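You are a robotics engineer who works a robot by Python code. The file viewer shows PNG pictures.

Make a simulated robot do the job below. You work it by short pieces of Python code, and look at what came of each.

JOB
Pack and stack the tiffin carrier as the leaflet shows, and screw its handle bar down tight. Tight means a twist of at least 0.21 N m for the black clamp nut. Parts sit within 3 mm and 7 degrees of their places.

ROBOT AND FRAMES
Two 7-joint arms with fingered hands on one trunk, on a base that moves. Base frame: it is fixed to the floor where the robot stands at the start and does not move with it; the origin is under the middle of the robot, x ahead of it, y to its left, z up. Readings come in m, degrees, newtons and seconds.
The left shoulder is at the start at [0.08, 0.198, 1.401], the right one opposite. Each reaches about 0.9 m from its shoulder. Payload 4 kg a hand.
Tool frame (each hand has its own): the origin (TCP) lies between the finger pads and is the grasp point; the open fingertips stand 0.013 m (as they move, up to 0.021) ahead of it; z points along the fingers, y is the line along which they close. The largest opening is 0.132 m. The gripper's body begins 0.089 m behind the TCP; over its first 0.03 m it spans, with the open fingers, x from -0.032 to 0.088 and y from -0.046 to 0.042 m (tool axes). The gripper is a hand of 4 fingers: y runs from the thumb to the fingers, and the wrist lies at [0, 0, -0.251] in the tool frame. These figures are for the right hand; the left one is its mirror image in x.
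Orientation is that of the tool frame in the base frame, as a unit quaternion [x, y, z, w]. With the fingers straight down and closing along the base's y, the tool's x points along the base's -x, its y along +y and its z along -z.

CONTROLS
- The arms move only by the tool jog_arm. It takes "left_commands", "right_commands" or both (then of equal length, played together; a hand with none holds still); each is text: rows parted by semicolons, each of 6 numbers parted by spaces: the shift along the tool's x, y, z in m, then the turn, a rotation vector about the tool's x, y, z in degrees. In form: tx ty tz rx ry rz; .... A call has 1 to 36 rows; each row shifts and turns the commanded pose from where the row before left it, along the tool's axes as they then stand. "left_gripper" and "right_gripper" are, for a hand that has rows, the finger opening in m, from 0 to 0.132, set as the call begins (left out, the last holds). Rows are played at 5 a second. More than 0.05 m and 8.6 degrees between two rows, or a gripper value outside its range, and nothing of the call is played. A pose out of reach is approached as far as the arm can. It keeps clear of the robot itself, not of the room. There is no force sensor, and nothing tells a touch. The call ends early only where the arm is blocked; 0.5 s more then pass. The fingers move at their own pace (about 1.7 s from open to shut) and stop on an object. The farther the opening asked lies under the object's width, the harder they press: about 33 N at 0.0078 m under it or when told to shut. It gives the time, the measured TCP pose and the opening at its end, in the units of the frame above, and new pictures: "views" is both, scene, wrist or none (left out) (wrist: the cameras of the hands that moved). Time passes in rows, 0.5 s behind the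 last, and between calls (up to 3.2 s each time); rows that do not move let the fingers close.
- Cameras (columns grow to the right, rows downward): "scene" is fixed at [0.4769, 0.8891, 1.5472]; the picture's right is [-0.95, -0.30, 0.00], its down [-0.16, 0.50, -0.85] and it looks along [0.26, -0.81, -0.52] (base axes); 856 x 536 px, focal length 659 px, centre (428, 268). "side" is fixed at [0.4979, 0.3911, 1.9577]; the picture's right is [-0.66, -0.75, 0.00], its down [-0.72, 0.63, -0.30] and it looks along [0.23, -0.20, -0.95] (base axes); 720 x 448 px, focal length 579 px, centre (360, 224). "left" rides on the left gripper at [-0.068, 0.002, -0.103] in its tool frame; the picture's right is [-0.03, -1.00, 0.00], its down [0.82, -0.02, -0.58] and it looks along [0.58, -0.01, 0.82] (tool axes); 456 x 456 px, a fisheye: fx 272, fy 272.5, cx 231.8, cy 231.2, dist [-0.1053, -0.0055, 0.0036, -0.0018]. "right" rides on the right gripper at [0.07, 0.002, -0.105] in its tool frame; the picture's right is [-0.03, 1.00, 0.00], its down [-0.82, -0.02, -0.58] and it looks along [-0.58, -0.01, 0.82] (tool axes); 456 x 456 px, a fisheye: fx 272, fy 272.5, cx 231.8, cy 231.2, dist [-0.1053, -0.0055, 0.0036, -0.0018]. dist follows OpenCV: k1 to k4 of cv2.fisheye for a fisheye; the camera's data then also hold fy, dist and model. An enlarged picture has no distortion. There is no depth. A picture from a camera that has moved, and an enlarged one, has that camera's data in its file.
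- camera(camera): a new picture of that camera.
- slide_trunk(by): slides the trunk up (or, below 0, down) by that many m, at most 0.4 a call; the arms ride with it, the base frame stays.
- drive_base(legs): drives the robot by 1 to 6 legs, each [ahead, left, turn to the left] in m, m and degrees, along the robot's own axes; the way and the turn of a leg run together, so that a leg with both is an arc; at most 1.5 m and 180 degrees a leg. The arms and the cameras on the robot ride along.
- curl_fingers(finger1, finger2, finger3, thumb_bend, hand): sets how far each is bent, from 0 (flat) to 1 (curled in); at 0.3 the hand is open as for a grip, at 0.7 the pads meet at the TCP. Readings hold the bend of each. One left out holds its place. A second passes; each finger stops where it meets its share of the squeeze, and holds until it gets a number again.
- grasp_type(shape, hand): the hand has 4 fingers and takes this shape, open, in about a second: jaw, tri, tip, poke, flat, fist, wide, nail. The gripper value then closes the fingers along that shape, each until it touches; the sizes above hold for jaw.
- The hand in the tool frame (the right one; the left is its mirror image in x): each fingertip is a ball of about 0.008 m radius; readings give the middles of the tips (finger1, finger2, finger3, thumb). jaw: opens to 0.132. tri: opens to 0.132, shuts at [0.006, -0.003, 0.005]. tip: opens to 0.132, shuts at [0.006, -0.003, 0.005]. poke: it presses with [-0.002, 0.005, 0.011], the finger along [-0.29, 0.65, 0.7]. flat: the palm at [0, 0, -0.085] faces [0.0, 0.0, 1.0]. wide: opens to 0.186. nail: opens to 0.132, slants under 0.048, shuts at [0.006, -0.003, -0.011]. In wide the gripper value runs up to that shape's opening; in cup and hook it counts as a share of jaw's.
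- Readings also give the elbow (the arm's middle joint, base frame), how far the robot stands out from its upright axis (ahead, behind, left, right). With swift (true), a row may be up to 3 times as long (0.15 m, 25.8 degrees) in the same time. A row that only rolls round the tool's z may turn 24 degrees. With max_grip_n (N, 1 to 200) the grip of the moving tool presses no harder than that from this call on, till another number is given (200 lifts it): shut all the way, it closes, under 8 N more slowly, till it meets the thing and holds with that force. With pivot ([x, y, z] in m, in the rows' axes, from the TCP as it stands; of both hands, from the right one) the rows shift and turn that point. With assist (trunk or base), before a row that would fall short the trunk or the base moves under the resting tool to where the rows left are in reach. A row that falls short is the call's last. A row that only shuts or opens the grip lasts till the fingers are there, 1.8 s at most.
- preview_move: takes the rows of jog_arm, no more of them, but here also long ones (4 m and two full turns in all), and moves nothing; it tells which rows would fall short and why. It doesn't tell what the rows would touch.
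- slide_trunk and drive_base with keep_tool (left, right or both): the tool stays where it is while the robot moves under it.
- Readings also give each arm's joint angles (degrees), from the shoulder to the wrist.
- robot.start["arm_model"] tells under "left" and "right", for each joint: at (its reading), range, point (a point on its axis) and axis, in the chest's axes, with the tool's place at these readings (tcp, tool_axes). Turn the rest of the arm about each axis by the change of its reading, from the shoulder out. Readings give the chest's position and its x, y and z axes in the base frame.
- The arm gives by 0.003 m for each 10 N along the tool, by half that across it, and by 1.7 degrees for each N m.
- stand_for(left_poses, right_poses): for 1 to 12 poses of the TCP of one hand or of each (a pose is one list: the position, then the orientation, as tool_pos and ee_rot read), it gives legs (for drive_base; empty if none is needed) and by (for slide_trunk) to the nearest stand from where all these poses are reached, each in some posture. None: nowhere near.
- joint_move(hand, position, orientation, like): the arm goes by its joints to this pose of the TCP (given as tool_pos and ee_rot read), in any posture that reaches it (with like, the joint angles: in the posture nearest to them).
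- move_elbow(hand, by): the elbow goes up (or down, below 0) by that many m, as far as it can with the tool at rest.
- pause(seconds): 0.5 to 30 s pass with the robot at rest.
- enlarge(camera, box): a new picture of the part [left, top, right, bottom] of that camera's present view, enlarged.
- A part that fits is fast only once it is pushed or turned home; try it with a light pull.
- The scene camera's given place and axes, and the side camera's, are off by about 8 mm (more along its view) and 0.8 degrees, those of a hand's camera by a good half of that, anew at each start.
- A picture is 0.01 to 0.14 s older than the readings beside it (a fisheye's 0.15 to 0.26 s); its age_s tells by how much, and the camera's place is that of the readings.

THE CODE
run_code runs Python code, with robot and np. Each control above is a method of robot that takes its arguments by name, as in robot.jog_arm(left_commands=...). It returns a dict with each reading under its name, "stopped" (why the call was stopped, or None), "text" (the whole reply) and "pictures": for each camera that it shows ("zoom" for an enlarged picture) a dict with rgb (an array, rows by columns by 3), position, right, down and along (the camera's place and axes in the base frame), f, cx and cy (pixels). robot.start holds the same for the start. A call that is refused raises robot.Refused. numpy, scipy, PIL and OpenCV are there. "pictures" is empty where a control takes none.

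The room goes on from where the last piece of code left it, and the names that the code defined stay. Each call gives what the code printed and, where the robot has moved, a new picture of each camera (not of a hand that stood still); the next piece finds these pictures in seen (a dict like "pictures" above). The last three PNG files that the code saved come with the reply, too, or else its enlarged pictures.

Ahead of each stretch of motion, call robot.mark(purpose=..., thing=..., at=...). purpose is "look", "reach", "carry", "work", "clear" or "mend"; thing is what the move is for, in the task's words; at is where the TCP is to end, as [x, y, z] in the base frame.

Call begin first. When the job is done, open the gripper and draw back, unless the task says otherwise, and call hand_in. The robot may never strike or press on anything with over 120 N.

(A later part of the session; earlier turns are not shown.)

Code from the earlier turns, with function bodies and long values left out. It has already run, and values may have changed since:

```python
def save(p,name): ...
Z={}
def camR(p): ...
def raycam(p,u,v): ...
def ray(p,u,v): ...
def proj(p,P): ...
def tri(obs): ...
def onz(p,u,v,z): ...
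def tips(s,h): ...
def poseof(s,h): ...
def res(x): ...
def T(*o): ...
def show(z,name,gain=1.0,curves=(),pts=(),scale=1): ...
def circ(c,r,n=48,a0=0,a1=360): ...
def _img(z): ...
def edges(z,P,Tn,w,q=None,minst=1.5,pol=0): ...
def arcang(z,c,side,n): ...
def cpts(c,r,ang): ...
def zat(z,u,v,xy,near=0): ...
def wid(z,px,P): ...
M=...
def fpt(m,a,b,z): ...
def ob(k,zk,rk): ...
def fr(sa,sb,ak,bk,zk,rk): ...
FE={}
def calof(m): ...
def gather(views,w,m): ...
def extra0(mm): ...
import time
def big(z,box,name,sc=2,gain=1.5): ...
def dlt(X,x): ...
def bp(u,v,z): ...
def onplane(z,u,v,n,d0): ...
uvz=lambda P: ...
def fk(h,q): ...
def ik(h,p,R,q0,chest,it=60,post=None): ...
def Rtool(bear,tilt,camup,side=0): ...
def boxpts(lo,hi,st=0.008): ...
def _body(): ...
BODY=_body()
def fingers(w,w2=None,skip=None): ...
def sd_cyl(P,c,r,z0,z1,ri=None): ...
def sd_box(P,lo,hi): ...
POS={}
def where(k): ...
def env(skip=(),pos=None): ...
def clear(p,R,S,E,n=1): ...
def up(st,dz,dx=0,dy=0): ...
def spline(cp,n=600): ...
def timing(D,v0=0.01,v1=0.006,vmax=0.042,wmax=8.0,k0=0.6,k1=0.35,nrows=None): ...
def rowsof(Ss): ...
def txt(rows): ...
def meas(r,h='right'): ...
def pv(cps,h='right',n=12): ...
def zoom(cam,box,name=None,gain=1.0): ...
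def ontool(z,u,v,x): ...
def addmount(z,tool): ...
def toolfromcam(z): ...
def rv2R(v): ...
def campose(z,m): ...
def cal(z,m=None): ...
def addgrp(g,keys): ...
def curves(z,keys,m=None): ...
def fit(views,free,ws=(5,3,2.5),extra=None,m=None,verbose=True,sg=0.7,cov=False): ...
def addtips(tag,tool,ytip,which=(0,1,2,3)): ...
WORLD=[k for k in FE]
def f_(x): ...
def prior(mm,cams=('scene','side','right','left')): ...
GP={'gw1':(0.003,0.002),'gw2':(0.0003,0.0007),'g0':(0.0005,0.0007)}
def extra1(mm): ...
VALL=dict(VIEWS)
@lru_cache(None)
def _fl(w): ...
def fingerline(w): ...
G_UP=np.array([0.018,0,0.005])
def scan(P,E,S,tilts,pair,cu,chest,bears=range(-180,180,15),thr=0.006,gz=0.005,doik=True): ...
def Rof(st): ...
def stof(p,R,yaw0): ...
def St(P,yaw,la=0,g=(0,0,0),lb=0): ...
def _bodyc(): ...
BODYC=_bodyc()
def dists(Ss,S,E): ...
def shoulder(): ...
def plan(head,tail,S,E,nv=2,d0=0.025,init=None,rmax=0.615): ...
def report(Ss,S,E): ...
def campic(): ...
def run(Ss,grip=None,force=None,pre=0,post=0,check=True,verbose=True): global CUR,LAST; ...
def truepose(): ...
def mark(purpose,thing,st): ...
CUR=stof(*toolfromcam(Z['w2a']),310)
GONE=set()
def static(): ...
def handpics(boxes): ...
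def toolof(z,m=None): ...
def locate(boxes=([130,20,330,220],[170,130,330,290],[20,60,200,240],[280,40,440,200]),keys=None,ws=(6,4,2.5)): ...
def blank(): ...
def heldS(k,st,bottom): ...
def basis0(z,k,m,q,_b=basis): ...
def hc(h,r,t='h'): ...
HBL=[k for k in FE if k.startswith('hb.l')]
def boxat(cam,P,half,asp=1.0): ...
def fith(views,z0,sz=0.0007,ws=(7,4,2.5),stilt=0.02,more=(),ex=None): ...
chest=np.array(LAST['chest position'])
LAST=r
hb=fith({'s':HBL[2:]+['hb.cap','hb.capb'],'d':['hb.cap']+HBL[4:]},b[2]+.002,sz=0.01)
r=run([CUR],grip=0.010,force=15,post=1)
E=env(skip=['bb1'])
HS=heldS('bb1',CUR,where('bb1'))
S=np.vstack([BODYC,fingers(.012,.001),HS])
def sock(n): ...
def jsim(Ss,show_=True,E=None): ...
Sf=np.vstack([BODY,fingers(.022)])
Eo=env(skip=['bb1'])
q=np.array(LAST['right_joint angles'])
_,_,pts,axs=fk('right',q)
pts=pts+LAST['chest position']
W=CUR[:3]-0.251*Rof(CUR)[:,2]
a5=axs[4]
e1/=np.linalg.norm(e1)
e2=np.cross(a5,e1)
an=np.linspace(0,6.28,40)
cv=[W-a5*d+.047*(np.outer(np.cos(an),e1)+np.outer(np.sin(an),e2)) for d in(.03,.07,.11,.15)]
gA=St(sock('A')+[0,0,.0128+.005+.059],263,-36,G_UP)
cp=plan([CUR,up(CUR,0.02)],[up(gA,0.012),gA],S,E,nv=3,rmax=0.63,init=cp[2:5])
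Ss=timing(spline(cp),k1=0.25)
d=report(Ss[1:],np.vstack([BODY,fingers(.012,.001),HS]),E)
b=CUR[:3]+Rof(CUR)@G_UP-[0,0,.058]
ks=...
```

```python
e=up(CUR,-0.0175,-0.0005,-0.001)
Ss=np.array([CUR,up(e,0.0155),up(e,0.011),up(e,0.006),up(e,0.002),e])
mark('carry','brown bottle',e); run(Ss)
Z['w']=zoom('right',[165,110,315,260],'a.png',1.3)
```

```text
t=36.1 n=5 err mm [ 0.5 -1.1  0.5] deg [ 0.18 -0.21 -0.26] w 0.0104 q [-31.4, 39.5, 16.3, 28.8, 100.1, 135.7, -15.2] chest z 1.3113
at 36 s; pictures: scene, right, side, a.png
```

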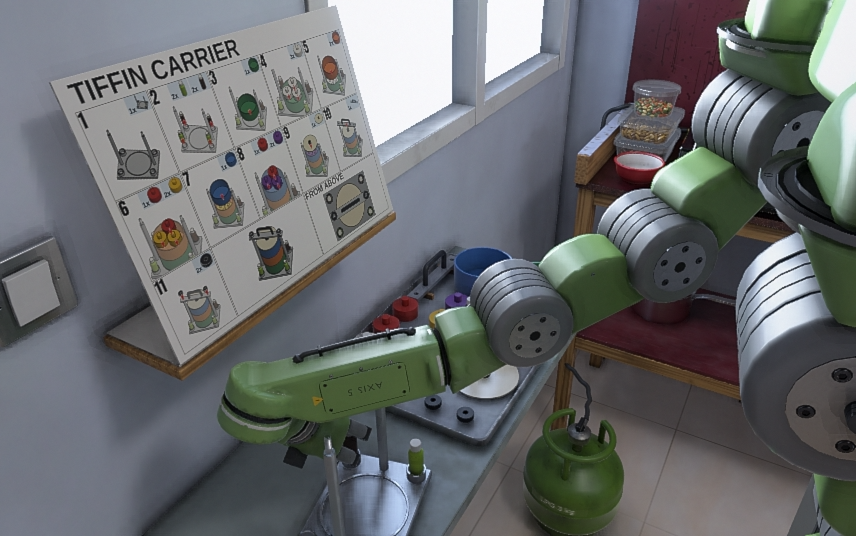

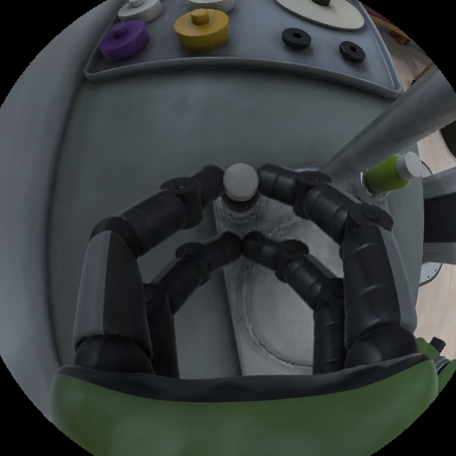

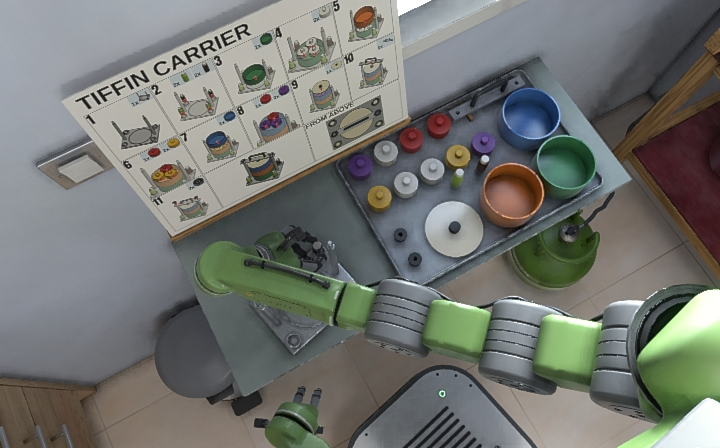

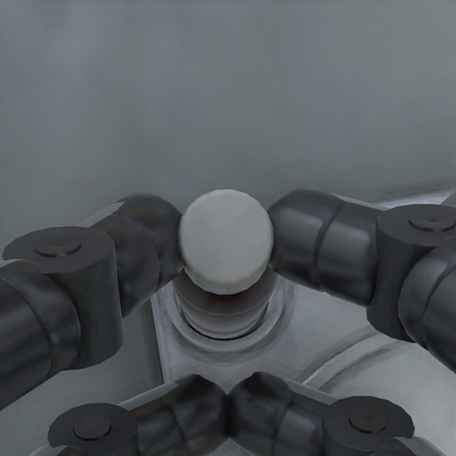

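```python
POS['bb1']=sock('A'); G_H=np.array([0.017,0,0.005])
scan(where('gb2')+[0,0,.059],env(skip=['gb2']),np.vstack([BODY,fingers(.026)]),(20,),'up',1,chest,bears=range(90,180,10),thr=0.002)
g3=St(where('gb2')+[0,0,.059],290,-20,G_H)
S=np.vstack([BODYC,fingers(.025)]);E=env()
cp=plan([CUR,up(CUR,0.015)],[up(g3,0.025),g3],S,E,nv=3,rmax=0.63,init=[up(CUR,.11,0,0.03),up(CUR,.14,-.13,0.04),up(g3,.12,-.03,0.14)]); Ss=timing(spline(cp),v0=0.006,k0=0.35); print(np.array(cp)); report(Ss,np.vstack([BODY,fingers(.025)]),E); jsim(Ss); blank()
```

```text
tilt 20 90:13(106,139,-73) 100:18(111,134,-80) 110:17(116,130,-87) 120:16(121,126,-95) 130:9(127,123,-104) 140:2(132,121,-115)
[[  0.8034   0.2825   0.8484 263.     -36.       0.    ]
 [  0.8034   0.2825   0.8634 263.     -36.       0.    ]
 [  0.7901   0.3303   0.9202 271.1432  -8.9452  -3.293 ]
 [  0.6635   0.3048   0.9394 284.3869 -20.063  -15.6651]
 [  0.6868   0.1349   0.9068 283.6841 -22.3349  -8.3894]
 [  0.725   -0.0404   0.8713 290.     -20.       0.    ]
 [  0.725   -0.0404   0.8463 290.     -20.       0.    ]]
4bb1 4bb1 7bb1 11rodR 15rodR 22rodR 24rodL 25rodR 24rodR 25rodR 30rodR 38rodR 65rodR 79nut2 76lidk 58gb2 33gb2 17gb2 8gb2 5gb2 4gb2
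q end [ 14. -20.  53.  72. 125. 115. -76.] max J5,J6 125.0 149.0 J7 -76.0 -15.0 err 0.1 side 183.0 forearm 15 rodL
at 36 s; pictures: n.png
```

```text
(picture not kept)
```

```python
mark('clear','brown bottle',Ss[9]); run([CUR],grip=0.025,post=1)
S1=timing(Ss[:10],v0=0.006,k0=0.35,v1=0.015,k1=0.8); report(S1,np.vstack([BODY,fingers(.025)]),E); run(S1)
r=robot.move_elbow(hand='right',by=-0.07); LAST=r; print(r['text'].split('\n')[-1],r['stopped'],r['right_joint angles'],r['right_elbow'],r['chest position'],(stof(*meas(r),CUR[3])-CUR).round(4))
S2_=timing(Ss[9:],v0=0.015,k0=0.8); o=jsim(S2_)
```

```text
t=37.4 n=1 err mm [ 0.3 -1.   0.6] deg [ 0.18 -0.13 -0.34] w 0.0254 q [-31.5, 39.5, 16.4, 28.8, 100.1, 135.7, -15.2] chest z 1.3113
4bb1 4bb1 6bb1 10rodR 14rodR 19rodR 22rodL 27rodL 21rodR 21rodR 25rodR
t=39.9 n=10 err mm [ 0.  -0.8 -0.4] deg [ 0.22  0.34 -0.31] w 0.0251 q [-37.3, -30.3, 65.7, 82.4, 97.2, 144.4, -44.2] chest z 1.3109
chest axes: [[1.0, 0.0043, -0.001], [-0.0043, 1.0, -0.0004], [0.001, 0.0004, 1.0]] None [-37.3, -27.5, 62.2, 85.3, 92.6, 149.4, -49.4] [0.3754, 0.1592, 1.0395] [0.2573, 0.3289, 1.305] [ 0.0011 -0.0003 -0.0009  0.0509  0.0553 -0.1403]
q end [ 14. -17.  48.  77. 123. 119. -78.] max J5,J6 123.0 149.0 J7 -79.0 -49.0 err 0.1 side 186.0 forearm 88 ledge
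at 41 s; pictures: scene, right, side
```

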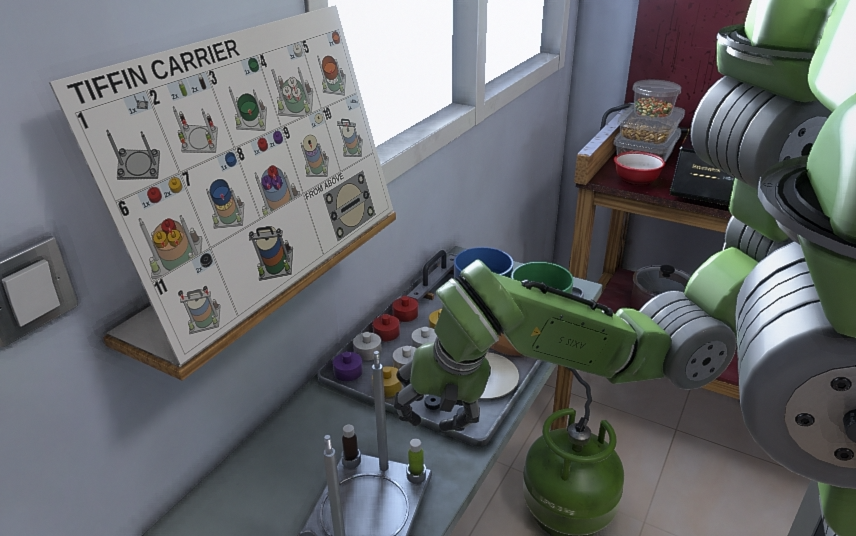

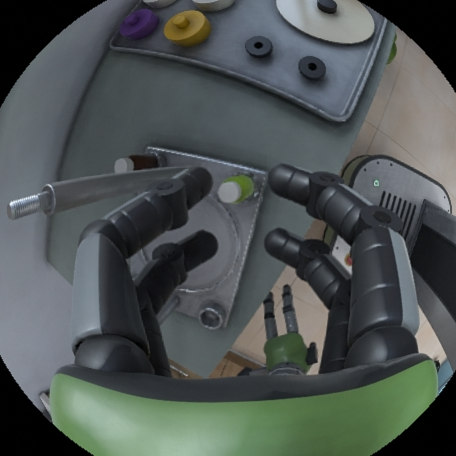

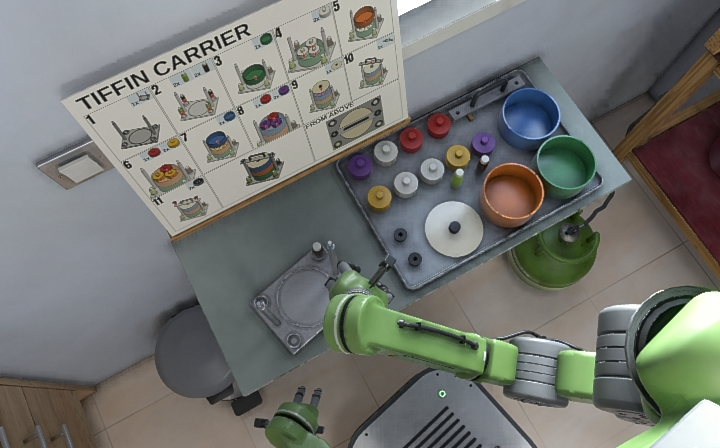

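```python
def swing(st,deg):
    sh=shoulder(); a=np.radians(-deg); c,s_=np.cos(a),np.sin(a); d=st[:2]-sh[:2]
    return np.r_[sh[:2]+[c*d[0]-s_*d[1],s_*d[0]+c*d[1]],st[2],st[3]-deg,st[4:]]
def margin(Ss,n=10,step=3):
    Ss=list(Ss); 
    if len(Ss)>26: Ss=[Ss[i] for i in np.linspace(0,len(Ss)-1,26).round().astype(int)]
    t=robot.preview_move(right_commands=txt(rowsof(Ss+[swing(Ss[-1],step*(i+1)) for i in range(n)])))['text'].split('\n')[0]
    return f'path rows {len(Ss)-1}: '+t[:200]
print('gb2',margin(S2_))
for nm,st in[('bb2',St(where('bb2')+[0,0,.059],190,0,G_H)),('green',St(where('green')+[0,0,.05],215)),('orange',St(where('orange')+[0,0,.05],215)),('lid',St(where('lidk')+[0,0,.015],215)),('purple2',St(where('purple2')+[0,0,.035],215))]:
    P=spline([CUR,up(st,0.1),st],16); print(nm,margin(P)); jsim(P)
for tg in (10,14,18):
    L=stof(*meas(LAST,'left'),222); sh=np.array(LAST['chest position'])+[0.079,0.198,0]; a=np.radians(tg);c,s_=np.cos(a),np.sin(a);d=L[:2]-sh[:2]
    print(tg,pv([L,np.r_[sh[:2]+[c*d[0]-s_*d[1],s_*d[0]+c*d[1]],L[2],L[3]+tg,0,0]],'left',6)[:90])
blank()
```

```text
gb2 path rows 12: every row is in reach
bb2 path rows 15: every row is in reach
q end [ 32.  18.  13.  81. 121. 147. -11.] max J5,J6 121.0 160.0 J7 -50.0 -11.0 err 0.0 side 188.0 forearm 59 leaflet
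green path rows 15: every row is in reach
q end [ 54.   6.  35.  65. 129. 136. -50.] max J5,J6 129.0 154.0 J7 -67.0 -49.0 err 0.2 side 158.0 forearm 159 leaflet
orange path rows 15: every row is in reach
q end [ 40.  -8.  37.  84. 121. 147. -44.] max J5,J6 121.0 158.0 J7 -56.0 -44.0 err 0.0 side 163.0 forearm 142 leaflet
lid path rows 15: every row is in reach
q end [ 20. -10.  23.  97. 125. 142. -20.] max J5,J6 125.0 159.0 J7 -49.0 -20.0 err 0.0 side 184.0 forearm 120 ledge
purple2 path rows 15: every row is in reach
q end [ 35.  23.  20.  59. 135. 126. -25.] max J5,J6 135.0 154.0 J7 -55.0 -25.0 err 0.1 side 190.0 forearm 57 leaflet
10 every row is in reach
14 every row is in reach
18 every row is in reach
at 41 s; pictures: scene, side, n.png
```

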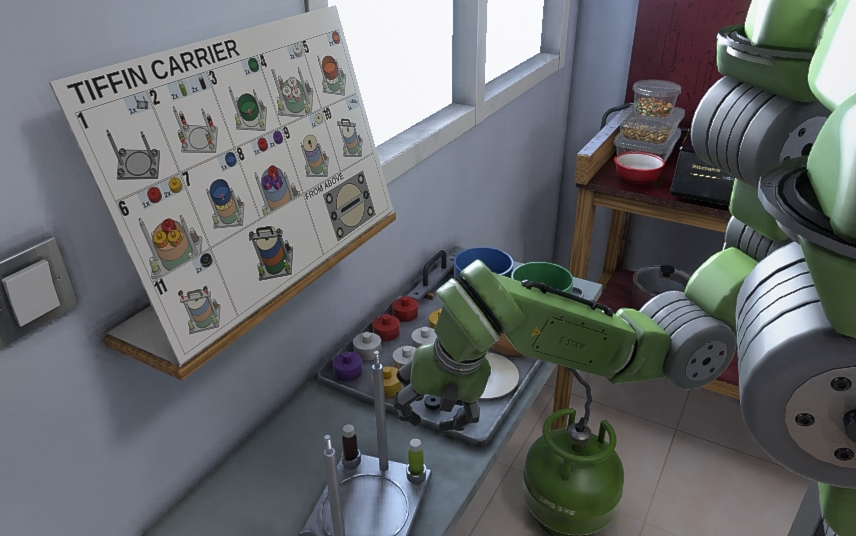

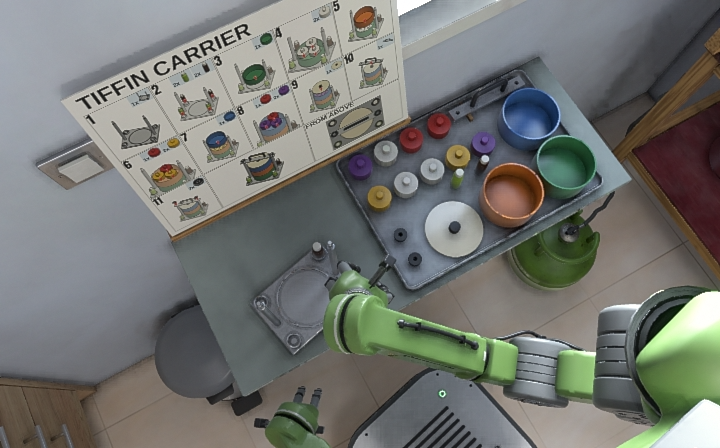

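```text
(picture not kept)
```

```python
mark('reach','green bottle',g3); run(S2_)
st,ks=locate(); VALL.update({k:static() for k in ks}); GP[Z[ks[0]]['grp']]=(0.0008,0.001)
def ingrip(P,st,g=None):
    d=Rof(st).T@(P-st[:3]); print('target in tool mm',(d*1000).round(1)); return d
ingrip(where('gb2')+[0,0,.059],st)
Z['w']=zoom('right',[165,110,315,260],'a.png',1.3)
```

```text
t=44.3 n=12 err mm [ 1.3  0.1 -0.4] deg [-0.06 -0.17  0.07] w 0.0251 q [14.3, -16.4, 47.0, 77.5, 123.1, 118.5, -77.5] chest z 1.3093
n 722 median 0.21 inl 0.89
cam off [-0.9  1.1  0.3  1.1  1.3 -0.4] seen-cmd mm [ 0.3 -0.4 -0.9] [-0.14 -0.13  0.18]
target in tool mm [16.9  0.1  4. ]
at 44 s; pictures: scene, right, side, a.png
```

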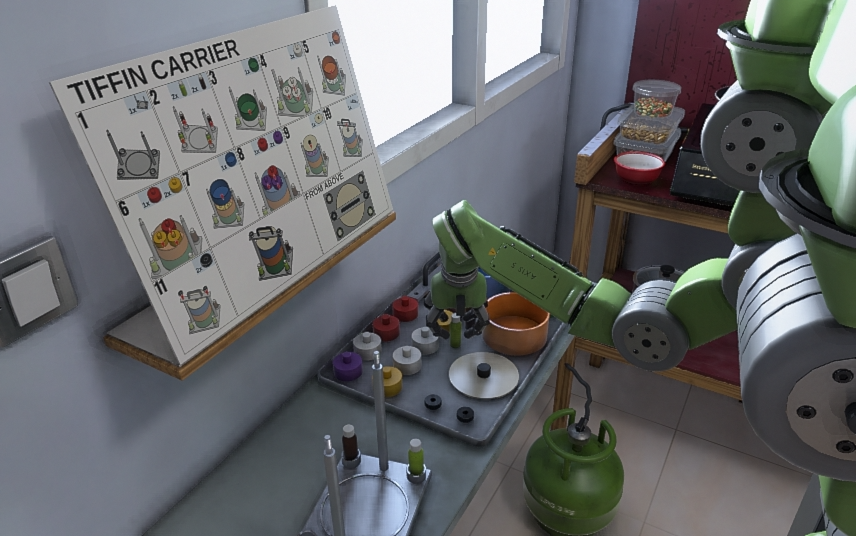

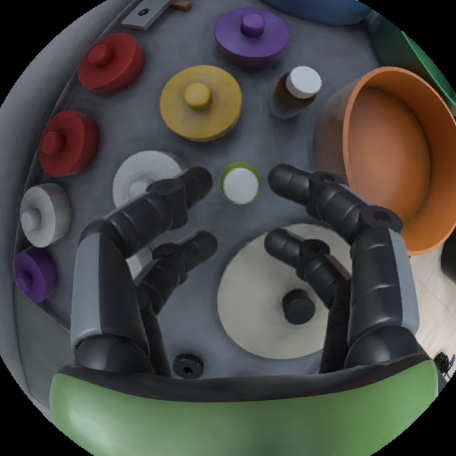

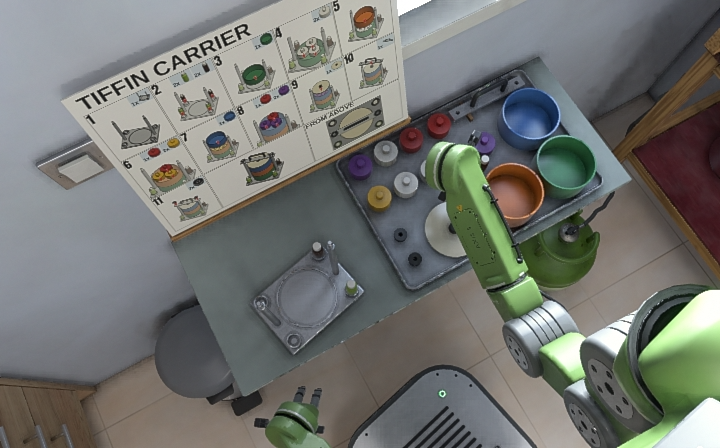

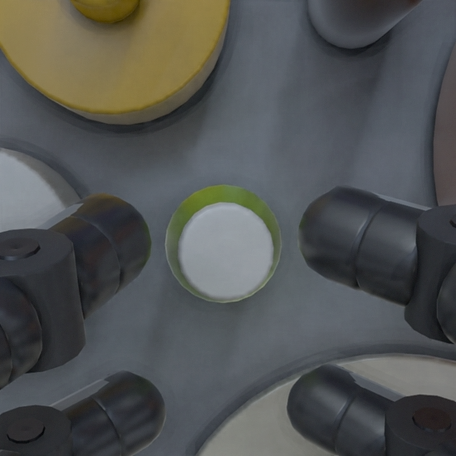

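```python
_edges0=edges
def edges(z,P,Tn,w,q=None,minst=1.5,pol=0):
    i,e,n,st=_edges0(z,P,Tn,w,q,minst,pol)
    if z.get('occ') is not None and len(i):
        q=q or cal(z); o=q['position']; d=P[i]-o; L=np.linalg.norm(d,axis=1); d=d/L[:,None]; c=z['occ'][:,:3]-o; t=d@c.T
        dist=np.sqrt(np.maximum((c**2).sum(1)[None]-t**2,0)); hit=((dist<z['occ'][:,3][None]+0.0012)&(t>0.025)&(t<L[:,None]+0.003)).any(1)
        i,e,n,st=i[~hit],e[~hit],n[~hit],st[~hit]
    return i,e,n,st
HELD=[None]
def occ():
    ft=np.array(LAST['right_fingertips']); S=np.vstack([fingers(ft[0,1]-ft[3,1]-.016,ft[1,1]-ft[2,1]-.016),BODY[(BODY[:,0]<0.04)]])
    p,R=CUR[:3],Rof(CUR); return np.c_[p+S[:,:3]@R.T,S[:,3]]
def zoom(cam,box,name=None,gain=1.0):
    r=robot.enlarge(camera=cam,box=[int(round(b)) for b in box]); z=dict(r['pictures']['zoom']); z['cam']=cam
    z['tool']=meas(LAST); z['occ']=occ(); z['cmd']=CUR.copy()
    if name: show(z,name,gain)
    return z
for n,sb in(('R',-1),('L',1)):
    for i,h in enumerate((.81,.85,.89,.93,.965)):
        for sg in(1,-1): FE[f'rod{n}.l{i}{sg}']=((lambda m,sb=sb,h=h:(fpt(m,0,sb*m['rod_d'],h),m['rod_r'])),{'line':sg,'h':.012},0); WORLD.append(f'rod{n}.l{i}{sg}')
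r=run([CUR],grip=0.010,force=15,post=1); print(r['right_fingertips'])
GONE.add('gb2'); E=env(skip=['gb2']); HS=heldS('gb2',CUR,where('gb2')); S=np.vstack([BODYC,fingers(.012,.001),HS])
Z['w']=zoom('right',[165,110,315,260],'a.png',1.3)
G3=np.array([0.0163,0,0.004])
gD=St(sock('D')+[0,0,.0128+.005+.059],312,-20,G3)
cp=plan([CUR,up(CUR,0.025)],[up(gD,0.02),gD],S,E,nv=3,init=[up(CUR,.06,-.02,0.08),up(gD,.06,-.04,-0.18),up(gD,.04,-.04,-0.04)]); Ss=timing(spline(cp)); d=report(Ss[1:],np.vstack([BODY,fingers(.012,.001),HS]),E); o=jsim(Ss); assert d>0.005
mark('carry','green bottle',gD); run(Ss)
b=CUR[:3]+Rof(CUR)@G3-[0,0,.059]; M.update(hx=b[0],hy=b[1],hz=b[2],htx=0,hty=0)
st,ks=locate(([165,110,315,260],[130,20,330,220],[30,40,230,240]),keys=[k for k in static() if k.startswith(('sockC','sockD','ring','rod','nut'))])
show(Z[ks[0]],'b.png',1.3,curves(Z[ks[0]],['hb.cap','hb.sh','sockD.ro']),scale=2); show(Z[ks[1]],'c.png',1.3,curves(Z[ks[1]],static()))
```

```text
t=45.6 n=1 err mm [ 1.   0.5 -0.4] deg [-0.06 -0.17  0.07] w 0.0113 q [14.3, -16.5, 47.0, 77.5, 123.1, 118.6, -77.6] chest z 1.3093
[[0.0181, 0.0126, 0.0046], [-0.0177, 0.0057, 0.0013], [-0.0189, -0.0058, 0.0019], [0.0176, -0.0127, 0.0055]]
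8table 22table 28lidk 34lidk 36lidk 28nut2 30nut2 33gb1 28gb1 26gb1 31table 33table 27rodL 22rodL 21rodL 21rodL 20table
q end [-51.   5.  42.  59. 106. 139. -51.] max J5,J6 123.0 148.0 J7 -81.0 -51.0 err 0.2 side 186.0 forearm 88 ledge
t=50.3 n=17 err mm [ 0.6 -0.1  0.5] deg [-0.29  0.05 -0.24] w 0.0104 q [-50.8, 4.4, 42.5, 59.8, 105.7, 139.2, -50.6] chest z 1.3091
n 512 median 0.76 inl 0.59
cam off [ 0.7 -0.9 -0.4 -1.1  0.4 -0.1] seen-cmd mm [ 0.8 -0.6 -1.4] [-0.24 -0.16 -0.2 ]
at 50 s; pictures: scene, right, side, a.png, b.png, c.png
```

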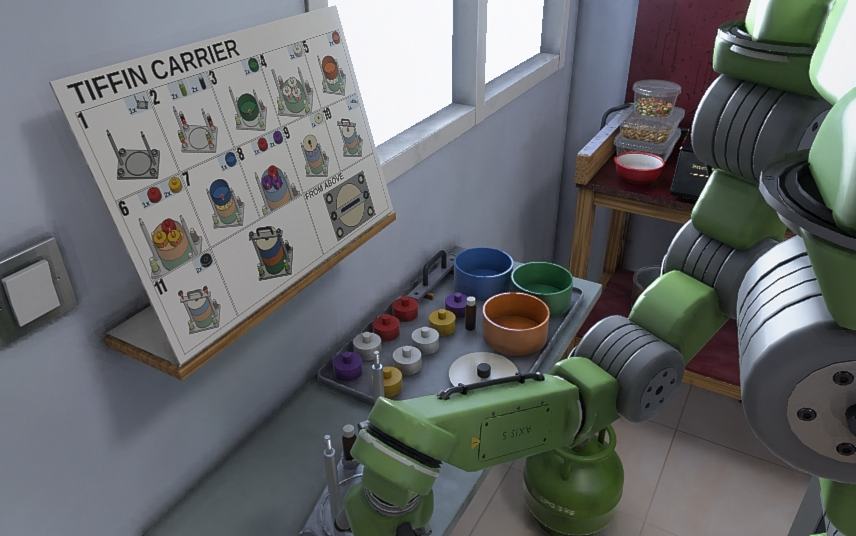

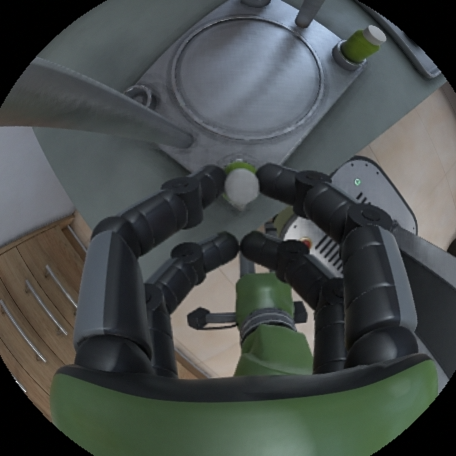

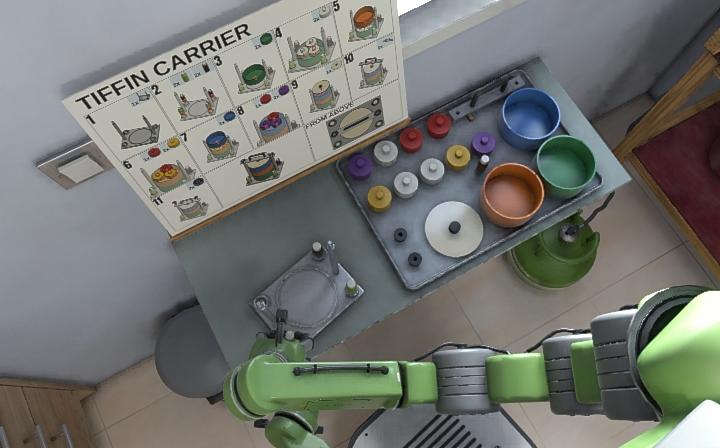

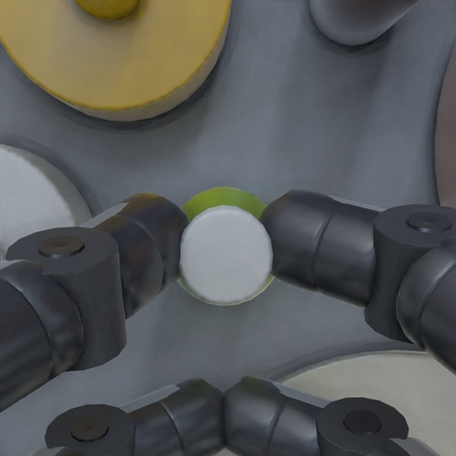

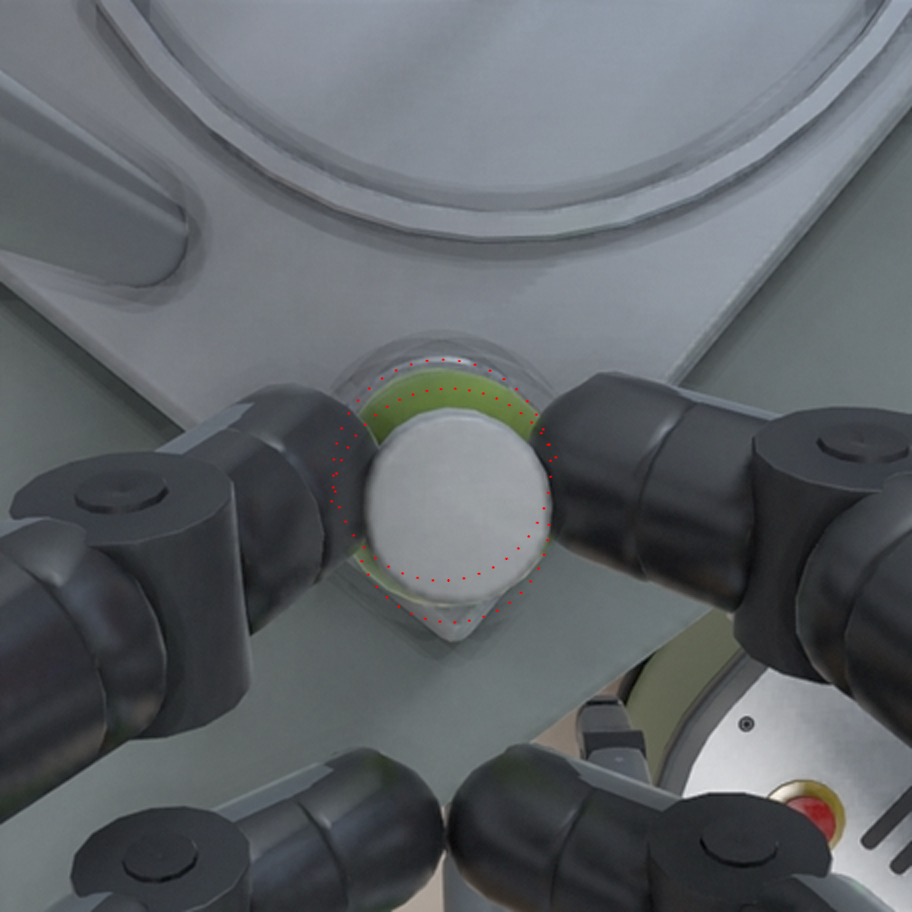

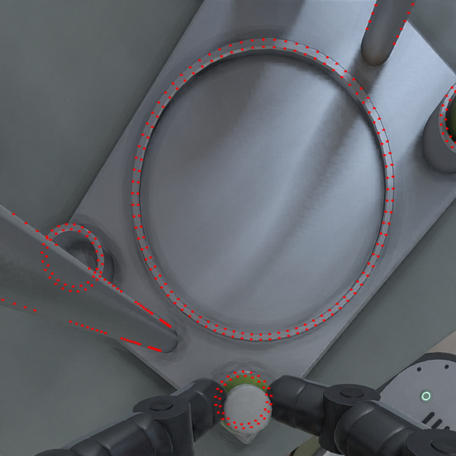

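```python
def lower(dz,dx,dy,thing,steps=None):
    e=up(CUR,-dz,dx,dy); hs=steps or [h for h in(dz-0.002,dz*0.62,dz*0.33,dz*0.11)]
    mark('carry',thing,e); return run(np.array([CUR]+[up(e,h) for h in hs]+[e]))
lower(0.0172,-0.0007,0.0014,'green bottle')
Z['w']=zoom('right',[165,110,315,260],'a.png',1.3)
POS['gb2']=sock('D')
g4=St(where('bb2')+[0,0,.0595],193,0,G_UP)
S=np.vstack([BODYC,fingers(.026)]);E=env()
cp=plan([CUR,up(CUR,0.015)],[up(g4,0.03),g4],S,E,nv=2,init=[up(CUR,.05,-.05,-0.1)+[0,0,0,-20,5,0],up(g4,.06,-.03,0.12)+[0,0,0,30,-5,0]]); Ss=timing(spline(cp)); report(Ss,np.vstack([BODY,fingers(.026)]),E); jsim(Ss); print(margin(Ss,5))
```

```text
t=51.8 n=5 err mm [ 0.   0.7 -1.4] deg [-0.08 -0.27 -0.09] w 0.0104 q [-51.1, 5.6, 39.0, 59.9, 108.2, 135.8, -47.1] chest z 1.3091
4gb2 2gb2 11gb2 28gb2 52gb2 43gb1 31rodR 23rodR 33rodR 54rodR 77nut2 64ledge 46ledge 31ledge 28leafl 36bb2 15bb2 8bb2 3bb2 4bb2 4bb2
q end [ 31.  15.  19.  76. 123. 144. -11.] max J5,J6 123.0 158.0 J7 -51.0 -11.0 err 0.0 side 190.0 forearm 61 leaflet
path rows 20: every row is in reach
at 52 s; pictures: scene, right, side, a.png
```

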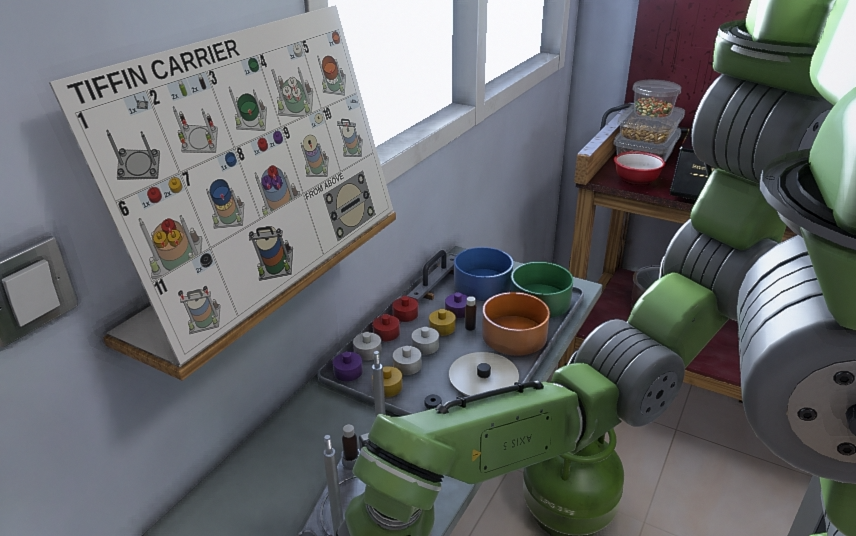

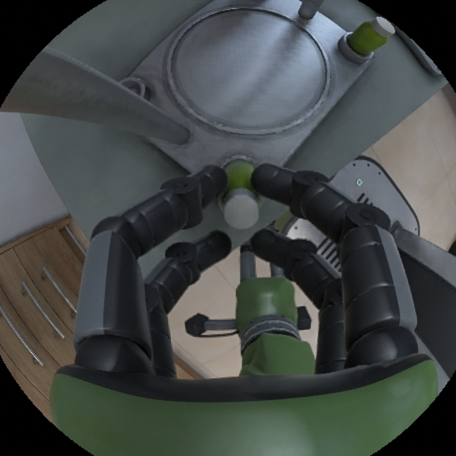

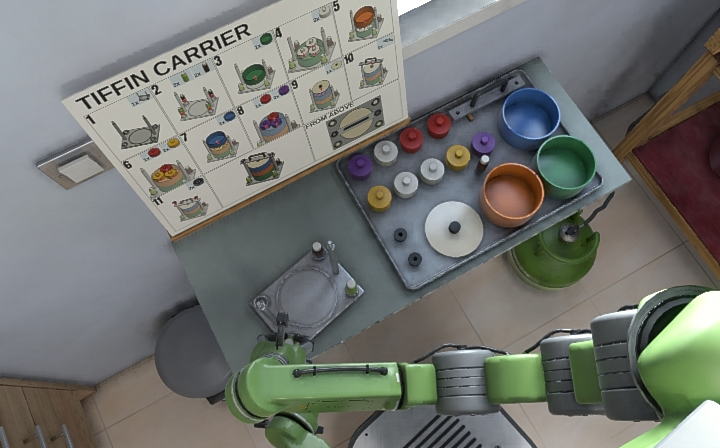

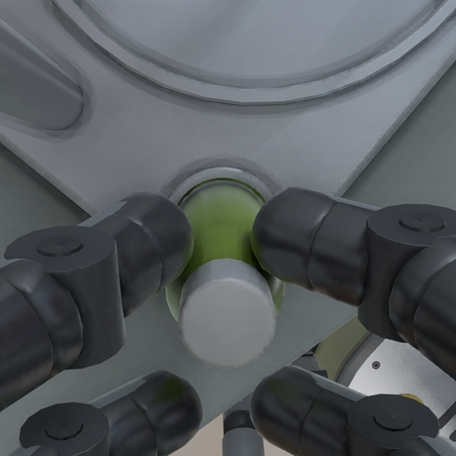

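```python
print(LAST['right_fingertips'],LAST['right_gripper_width'])
b=sock('D'); M.update(hx=b[0],hy=b[1],hz=b[2],htx=0,hty=0)
z=zoom('side',boxat('side',b+[0,0,.03],38,1.6)); show(z,'a.png',1.3,curves(z,['hb.cap','sockD.ro']))
z=zoom('right',[190,140,290,240]); show(z,'b.png',1.3,curves(z,['hb.cap','sockD.ro']),scale=2)
```

```text
[[0.0186, 0.0133, 0.0055], [-0.018, 0.0131, 0.0047], [-0.0187, -0.0123, 0.0052], [0.0183, -0.0128, 0.0051]] 0.0104
at 52 s; pictures: a.png, b.png
```

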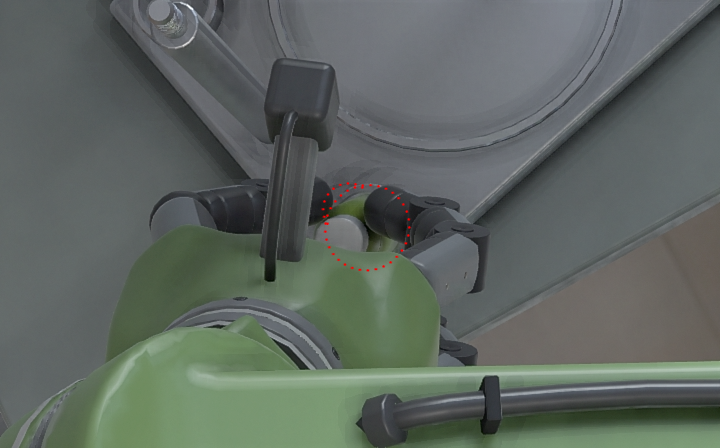

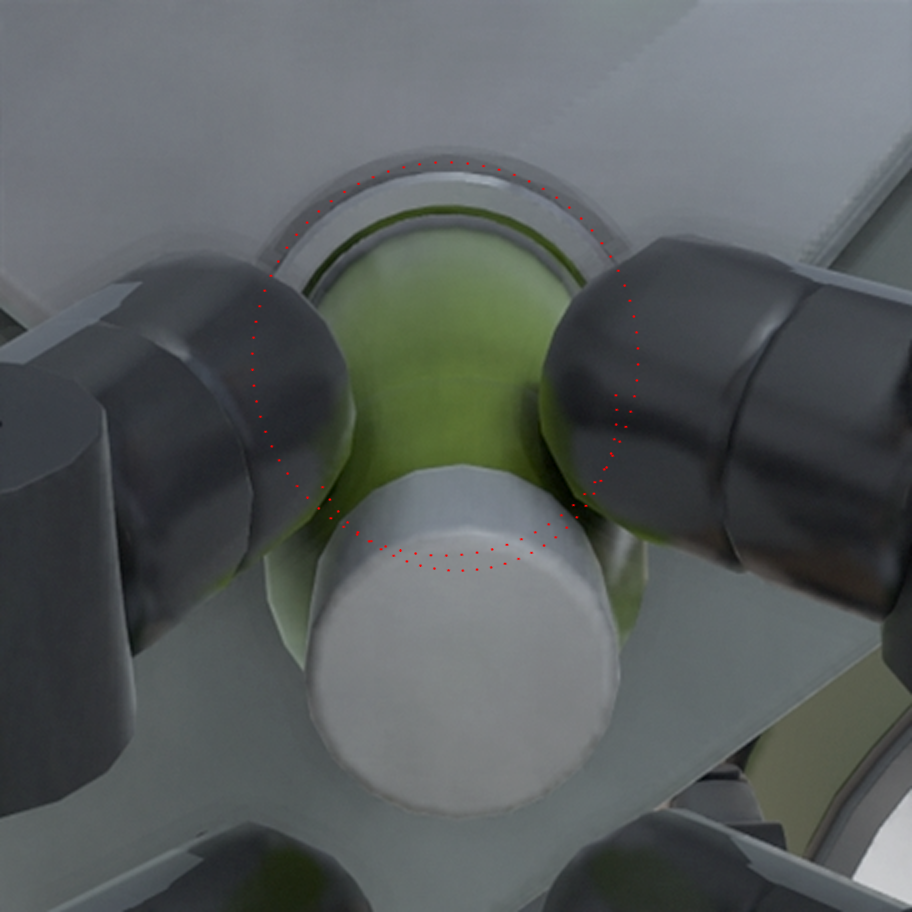

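```python
q=cal(z); print(q['f'])
o,d=ray(q,463/2,672/2); dep=q['f']*2*0.0079/(312/2); P=o+d*dep/(d@q['along']); print('cap top',(P-sock('D'))*1000,np.linalg.norm(P-sock('D')))
o,d=ray(q,456/2,575/2); dep=q['f']*2*0.0108/(382/2); P2=o+d*dep/(d@q['along']); print('shoulder',(P2-sock('D'))*1000)
z0=Z[ks[0]]; q0=cal(z0); o,d=ray(q0,458/2,504/2); dep=q0['f']*2*0.0079/(186/2); P0_=o+d*dep/(d@q0['along']); print('cap top before',(P0_-sock('D'))*1000)
```

```text
1156.8
cap top [-8.2245  9.5262 67.7377] 0.06889691711702041
shoulder [-6.3286  7.4024 52.9062]
cap top before [ 0.4207 -1.4304 76.8251]
at 52 s; pictures: none, as the robot has not moved
```

```python
mark('clear','green bottle',CUR); run([CUR],grip=0.026,post=2)
z=zoom('right',[165,110,315,260]); show(z,'a.png',1.3,curves(z,['hb.cap','sockD.ro']))
```

```text
t=52.7 n=2 err mm [ 0.1  0.3 -1.9] deg [ 0.08 -0.11 -0.12] w 0.0264 q [-51.0, 5.5, 39.0, 60.0, 108.3, 135.7, -47.1] chest z 1.3091
at 53 s; pictures: scene, right, side, a.png
```

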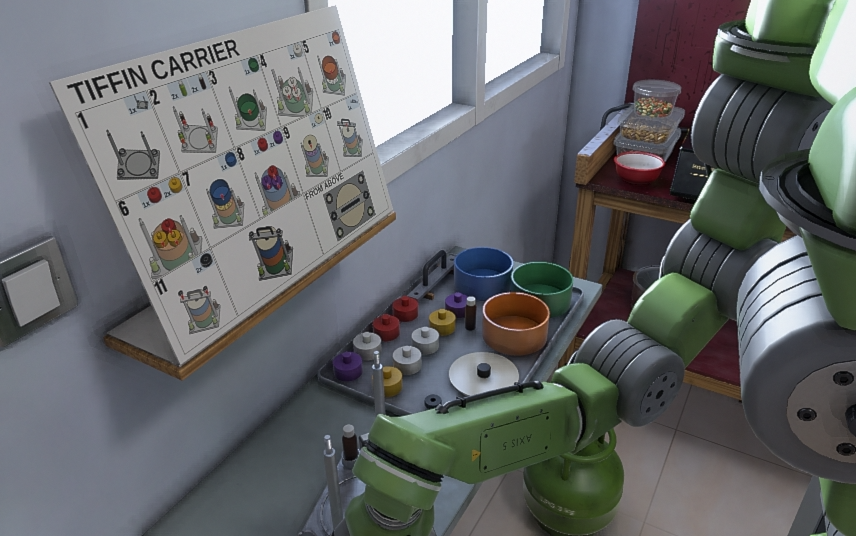

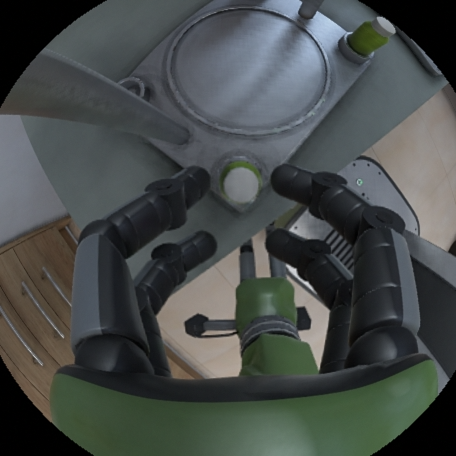

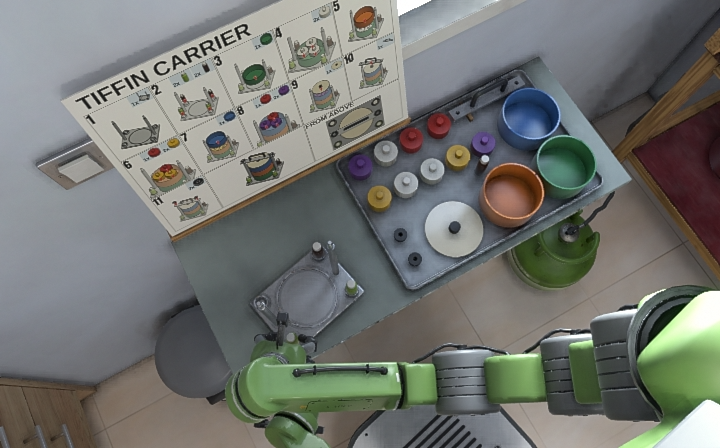

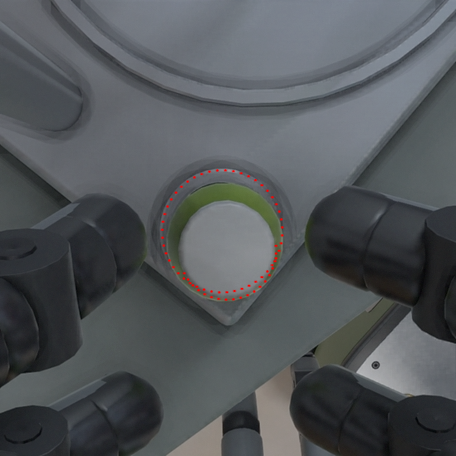

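```python
def refit(ws=(3,2.5)):
    for g in GP:
        if g!='gw1': GP[g]=(0.0006,0.0009)
    FREE=[k for k in M if k not in('knob_r','knob_z','bot_r','tin_zb','tin_zf','_sd','hx','hy','hz','htx','hty') and not k.startswith(('left','gh1','gp','z_'))]+[g+str(i) for g in GP if g.startswith('gp') for i in range(6)]
    m,rep=fit(VALL,FREE,ws=ws,extra=extra1); print({k:round(float(m[k]-M[k])*1000,1) for k in FREE if abs(m[k]-M[k])>0.00025 and not k.startswith('g')}); M.update(m)
VALL.update({k:[f for f in static() if f.startswith(('sockC','ring','rod','nut'))] for k in ks[1:]}); GP[Z[ks[0]]['grp']]=(0.0006,0.0009)
t0=time.time(); refit(); print(time.time()-t0)
for n in 'BAD': POS[{'B':'gb1','A':'bb1','D':'gb2'}[n]]=sock(n)
CUR=CUR+np.array([0.0005,-0.0002,-0.0009,0,0,0])
g4=St(where('bb2')+[0,0,.059],193,0,G_UP)
cp=[CUR,up(CUR,0.022)]+cp[2:4]+[up(g4,0.04),g4]; Ss=timing(spline(cp)); report(Ss,np.vstack([BODY,fingers(.026)]),env())
mark('reach','brown bottle',g4); run(Ss)
st,ks=locate(); VALL.update({k:static() for k in ks}); GP[Z[ks[0]]['grp']]=(0.0006,0.0009)
d=ingrip(where('bb2')+[0,0,.059],st)
Z['w']=zoom('right',[165,110,315,260],'a.png',1.3)
```

```text
n 9966 median 0.15 inl 0.9
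{'ztray': -0.4, 'cup_z': -0.4, 'cap_z': -0.4, 'cap_zb': -0.4, 'tin_z': -0.3, 'nut_z': -0.4, 'lid_z': -0.4, 'lidk_z': -0.4, 'sock_z': -0.4, 'ring_z': -0.3, 'rod_r': 0.5, 'rod_zs': 0.3, 'bar_z': -0.4, 'fa': 0.3, 'purple1_x': 0.5, 'white3_x': 0.5, 'yellow1_x': 0.3, 'white1_x': 0.3, 'white2_x': 0.3, 'white2_y': -0.3, 'yellow2_x': 0.3, 'yellow2_y': -0.4, 'red1_x': 0.4, 'red1_y': -0.3, 'red2_x': 0.4, 'red2_y': -0.4, 'purple2_x': 0.5, 'purple2_y': -0.5, 'bb1_x': 0.3, 'bb1_y': -0.3, 'bb2_x': 0.3, 'bb2_y': -0.4, 'orange_y': -0.4, 'blue_x': 0.3, 'blue_y': -0.6, 'hole1_x': 0.4, 'hole1_y': -0.5, 'hole2_x': 0.4, 'hole2_y': -0.7, 'scene2': -1.0, 'side1': 0.4, 'side2': -1.0, 'side3': 0.5, 'right2': -0.3, 'right3': -0.7}
10.644146203994751
4gb2 4gb2 13gb2 28gb2 52gb2 45gb1 31rodR 23rodR 34rodR 54rodR 78nut2 64ledge 46ledge 32ledge 29leafl 38bb2 19bb2 11bb2 5bb2 4bb2 4bb2
t=57.7 n=20 err mm [ 0.4 -1.7 -0.2] deg [-0.03 -0.13 -0.1 ] w 0.0268 q [31.9, 10.5, 29.4, 68.1, 127.2, 138.3, -7.3] chest z 1.3153
n 635 median 0.21 inl 0.95
cam off [-1.6 -2.  -1.   1.7 -0.5  1.1] seen-cmd mm [-0.5 -1.9 -0.5] [-0.07 -0.05  0.05]
target in tool mm [17.   1.7  4.5]
at 58 s; pictures: scene, right, side, a.png
```

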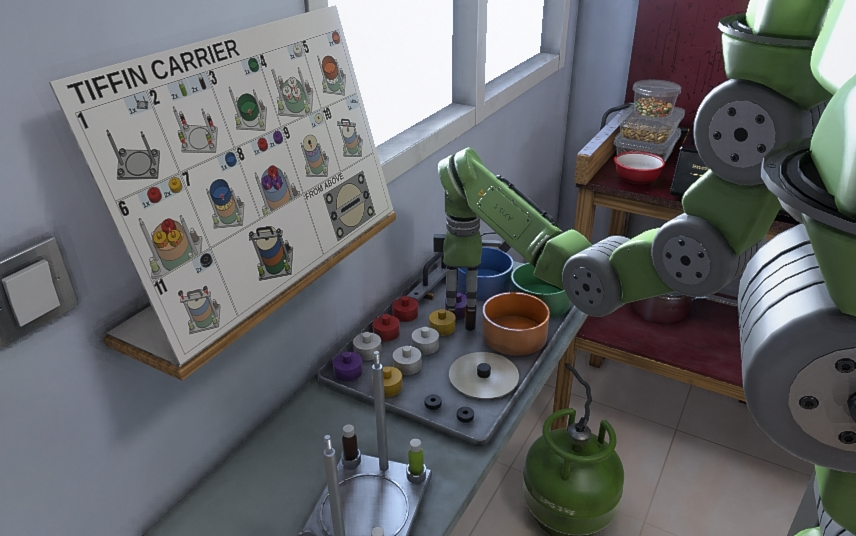

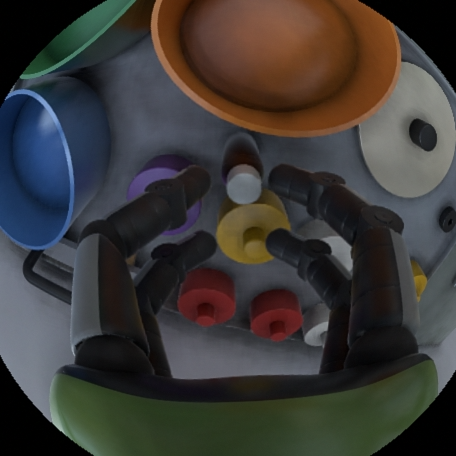

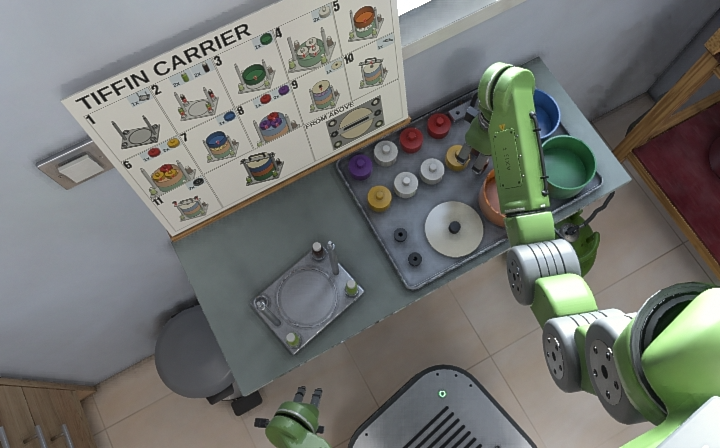

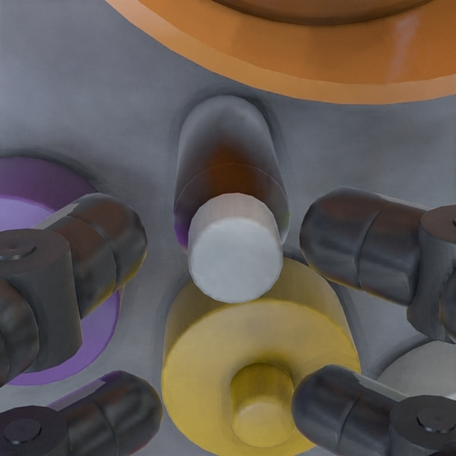

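```python
def nudge(dw,n=1): return run(np.array([CUR+np.r_[np.array(dw)*(i/n),0,0,0] for i in range(n+1)]),check=False)
nudge(Rof(CUR)@(d-G_UP)*[1,1,0])
r=run([CUR],grip=0.010,force=12,post=1); print(r['right_fingertips'])
Z['w']=zoom('right',[165,110,315,260],'a.png',1.3)
GONE.add('bb2'); E=env(skip=['bb2']); HS=heldS('bb2',CUR,CUR[:3]+Rof(CUR)@G_UP-[0,0,.059]); S=np.vstack([BODYC,fingers(.012,.001),HS])
gC=St(sock('C')+[0,0,.0128+.005+.059],221,0,[.018,0,.0045])
cp=plan([CUR,up(CUR,0.03)],[up(gC,0.03),gC],S,E,nv=3,init=[up(CUR,.10,-.04,0.12),up(gC,.12,-.15,-0.13),up(gC,.2,-.03,-0.05)]); Ss=timing(spline(cp),k1=0.25); print(np.array(cp)); dd=report(Ss[1:],np.vstack([BODY,fingers(.012,.001),HS]),E); o=jsim(Ss)
```

```text
t=58.2 n=1 err mm [-1.3 -0.3 -0.4] deg [-0.03 -0.13 -0.1 ] w 0.0268 q [31.6, 10.2, 29.6, 68.4, 127.1, 138.5, -7.2] chest z 1.3153
t=59.4 n=1 err mm [-1.2 -0.4 -0.4] deg [-0.03 -0.13 -0.1 ] w 0.0128 q [31.7, 10.2, 29.5, 68.4, 127.1, 138.5, -7.2] chest z 1.3153
[[0.0183, 0.0137, 0.004], [-0.0184, 0.0053, 0.0009], [-0.0187, -0.0054, 0.0008], [0.0184, -0.0129, 0.0049]]
[[  0.7363  -0.1119   0.852  193.       0.       0.    ]
 [  0.7363  -0.1119   0.882  193.       0.       0.    ]
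 [  0.7315   0.065    0.9421 197.2101   0.       0.    ]
 [  0.7006   0.2346   1.0537 197.3864   0.       0.    ]
 [  0.8065   0.4159   1.0522 189.222    0.       0.    ]
 [  0.8131   0.4298   0.9065 221.       0.       0.    ]
 [  0.8131   0.4298   0.8765 221.       0.       0.    ]]
8table 17yello 30orang 32leafl 27leafl 27ledge 37ledge 50ledge 60rodR 40rodR 24rodR 23rodR 34rodR 55ledge 29rodL 21rodL 22ledge 20ledge 23rodL 17rodL 16rodL 14rodL 14rodL 13rodL
q end [-32.  51. -15.  67. 134. 129.  35.] max J5,J6 134.0 164.0 J7 -16.0 35.0 err 45.5 side 189.0 forearm 49 ledge
at 59 s; pictures: scene, right, side, a.png
```

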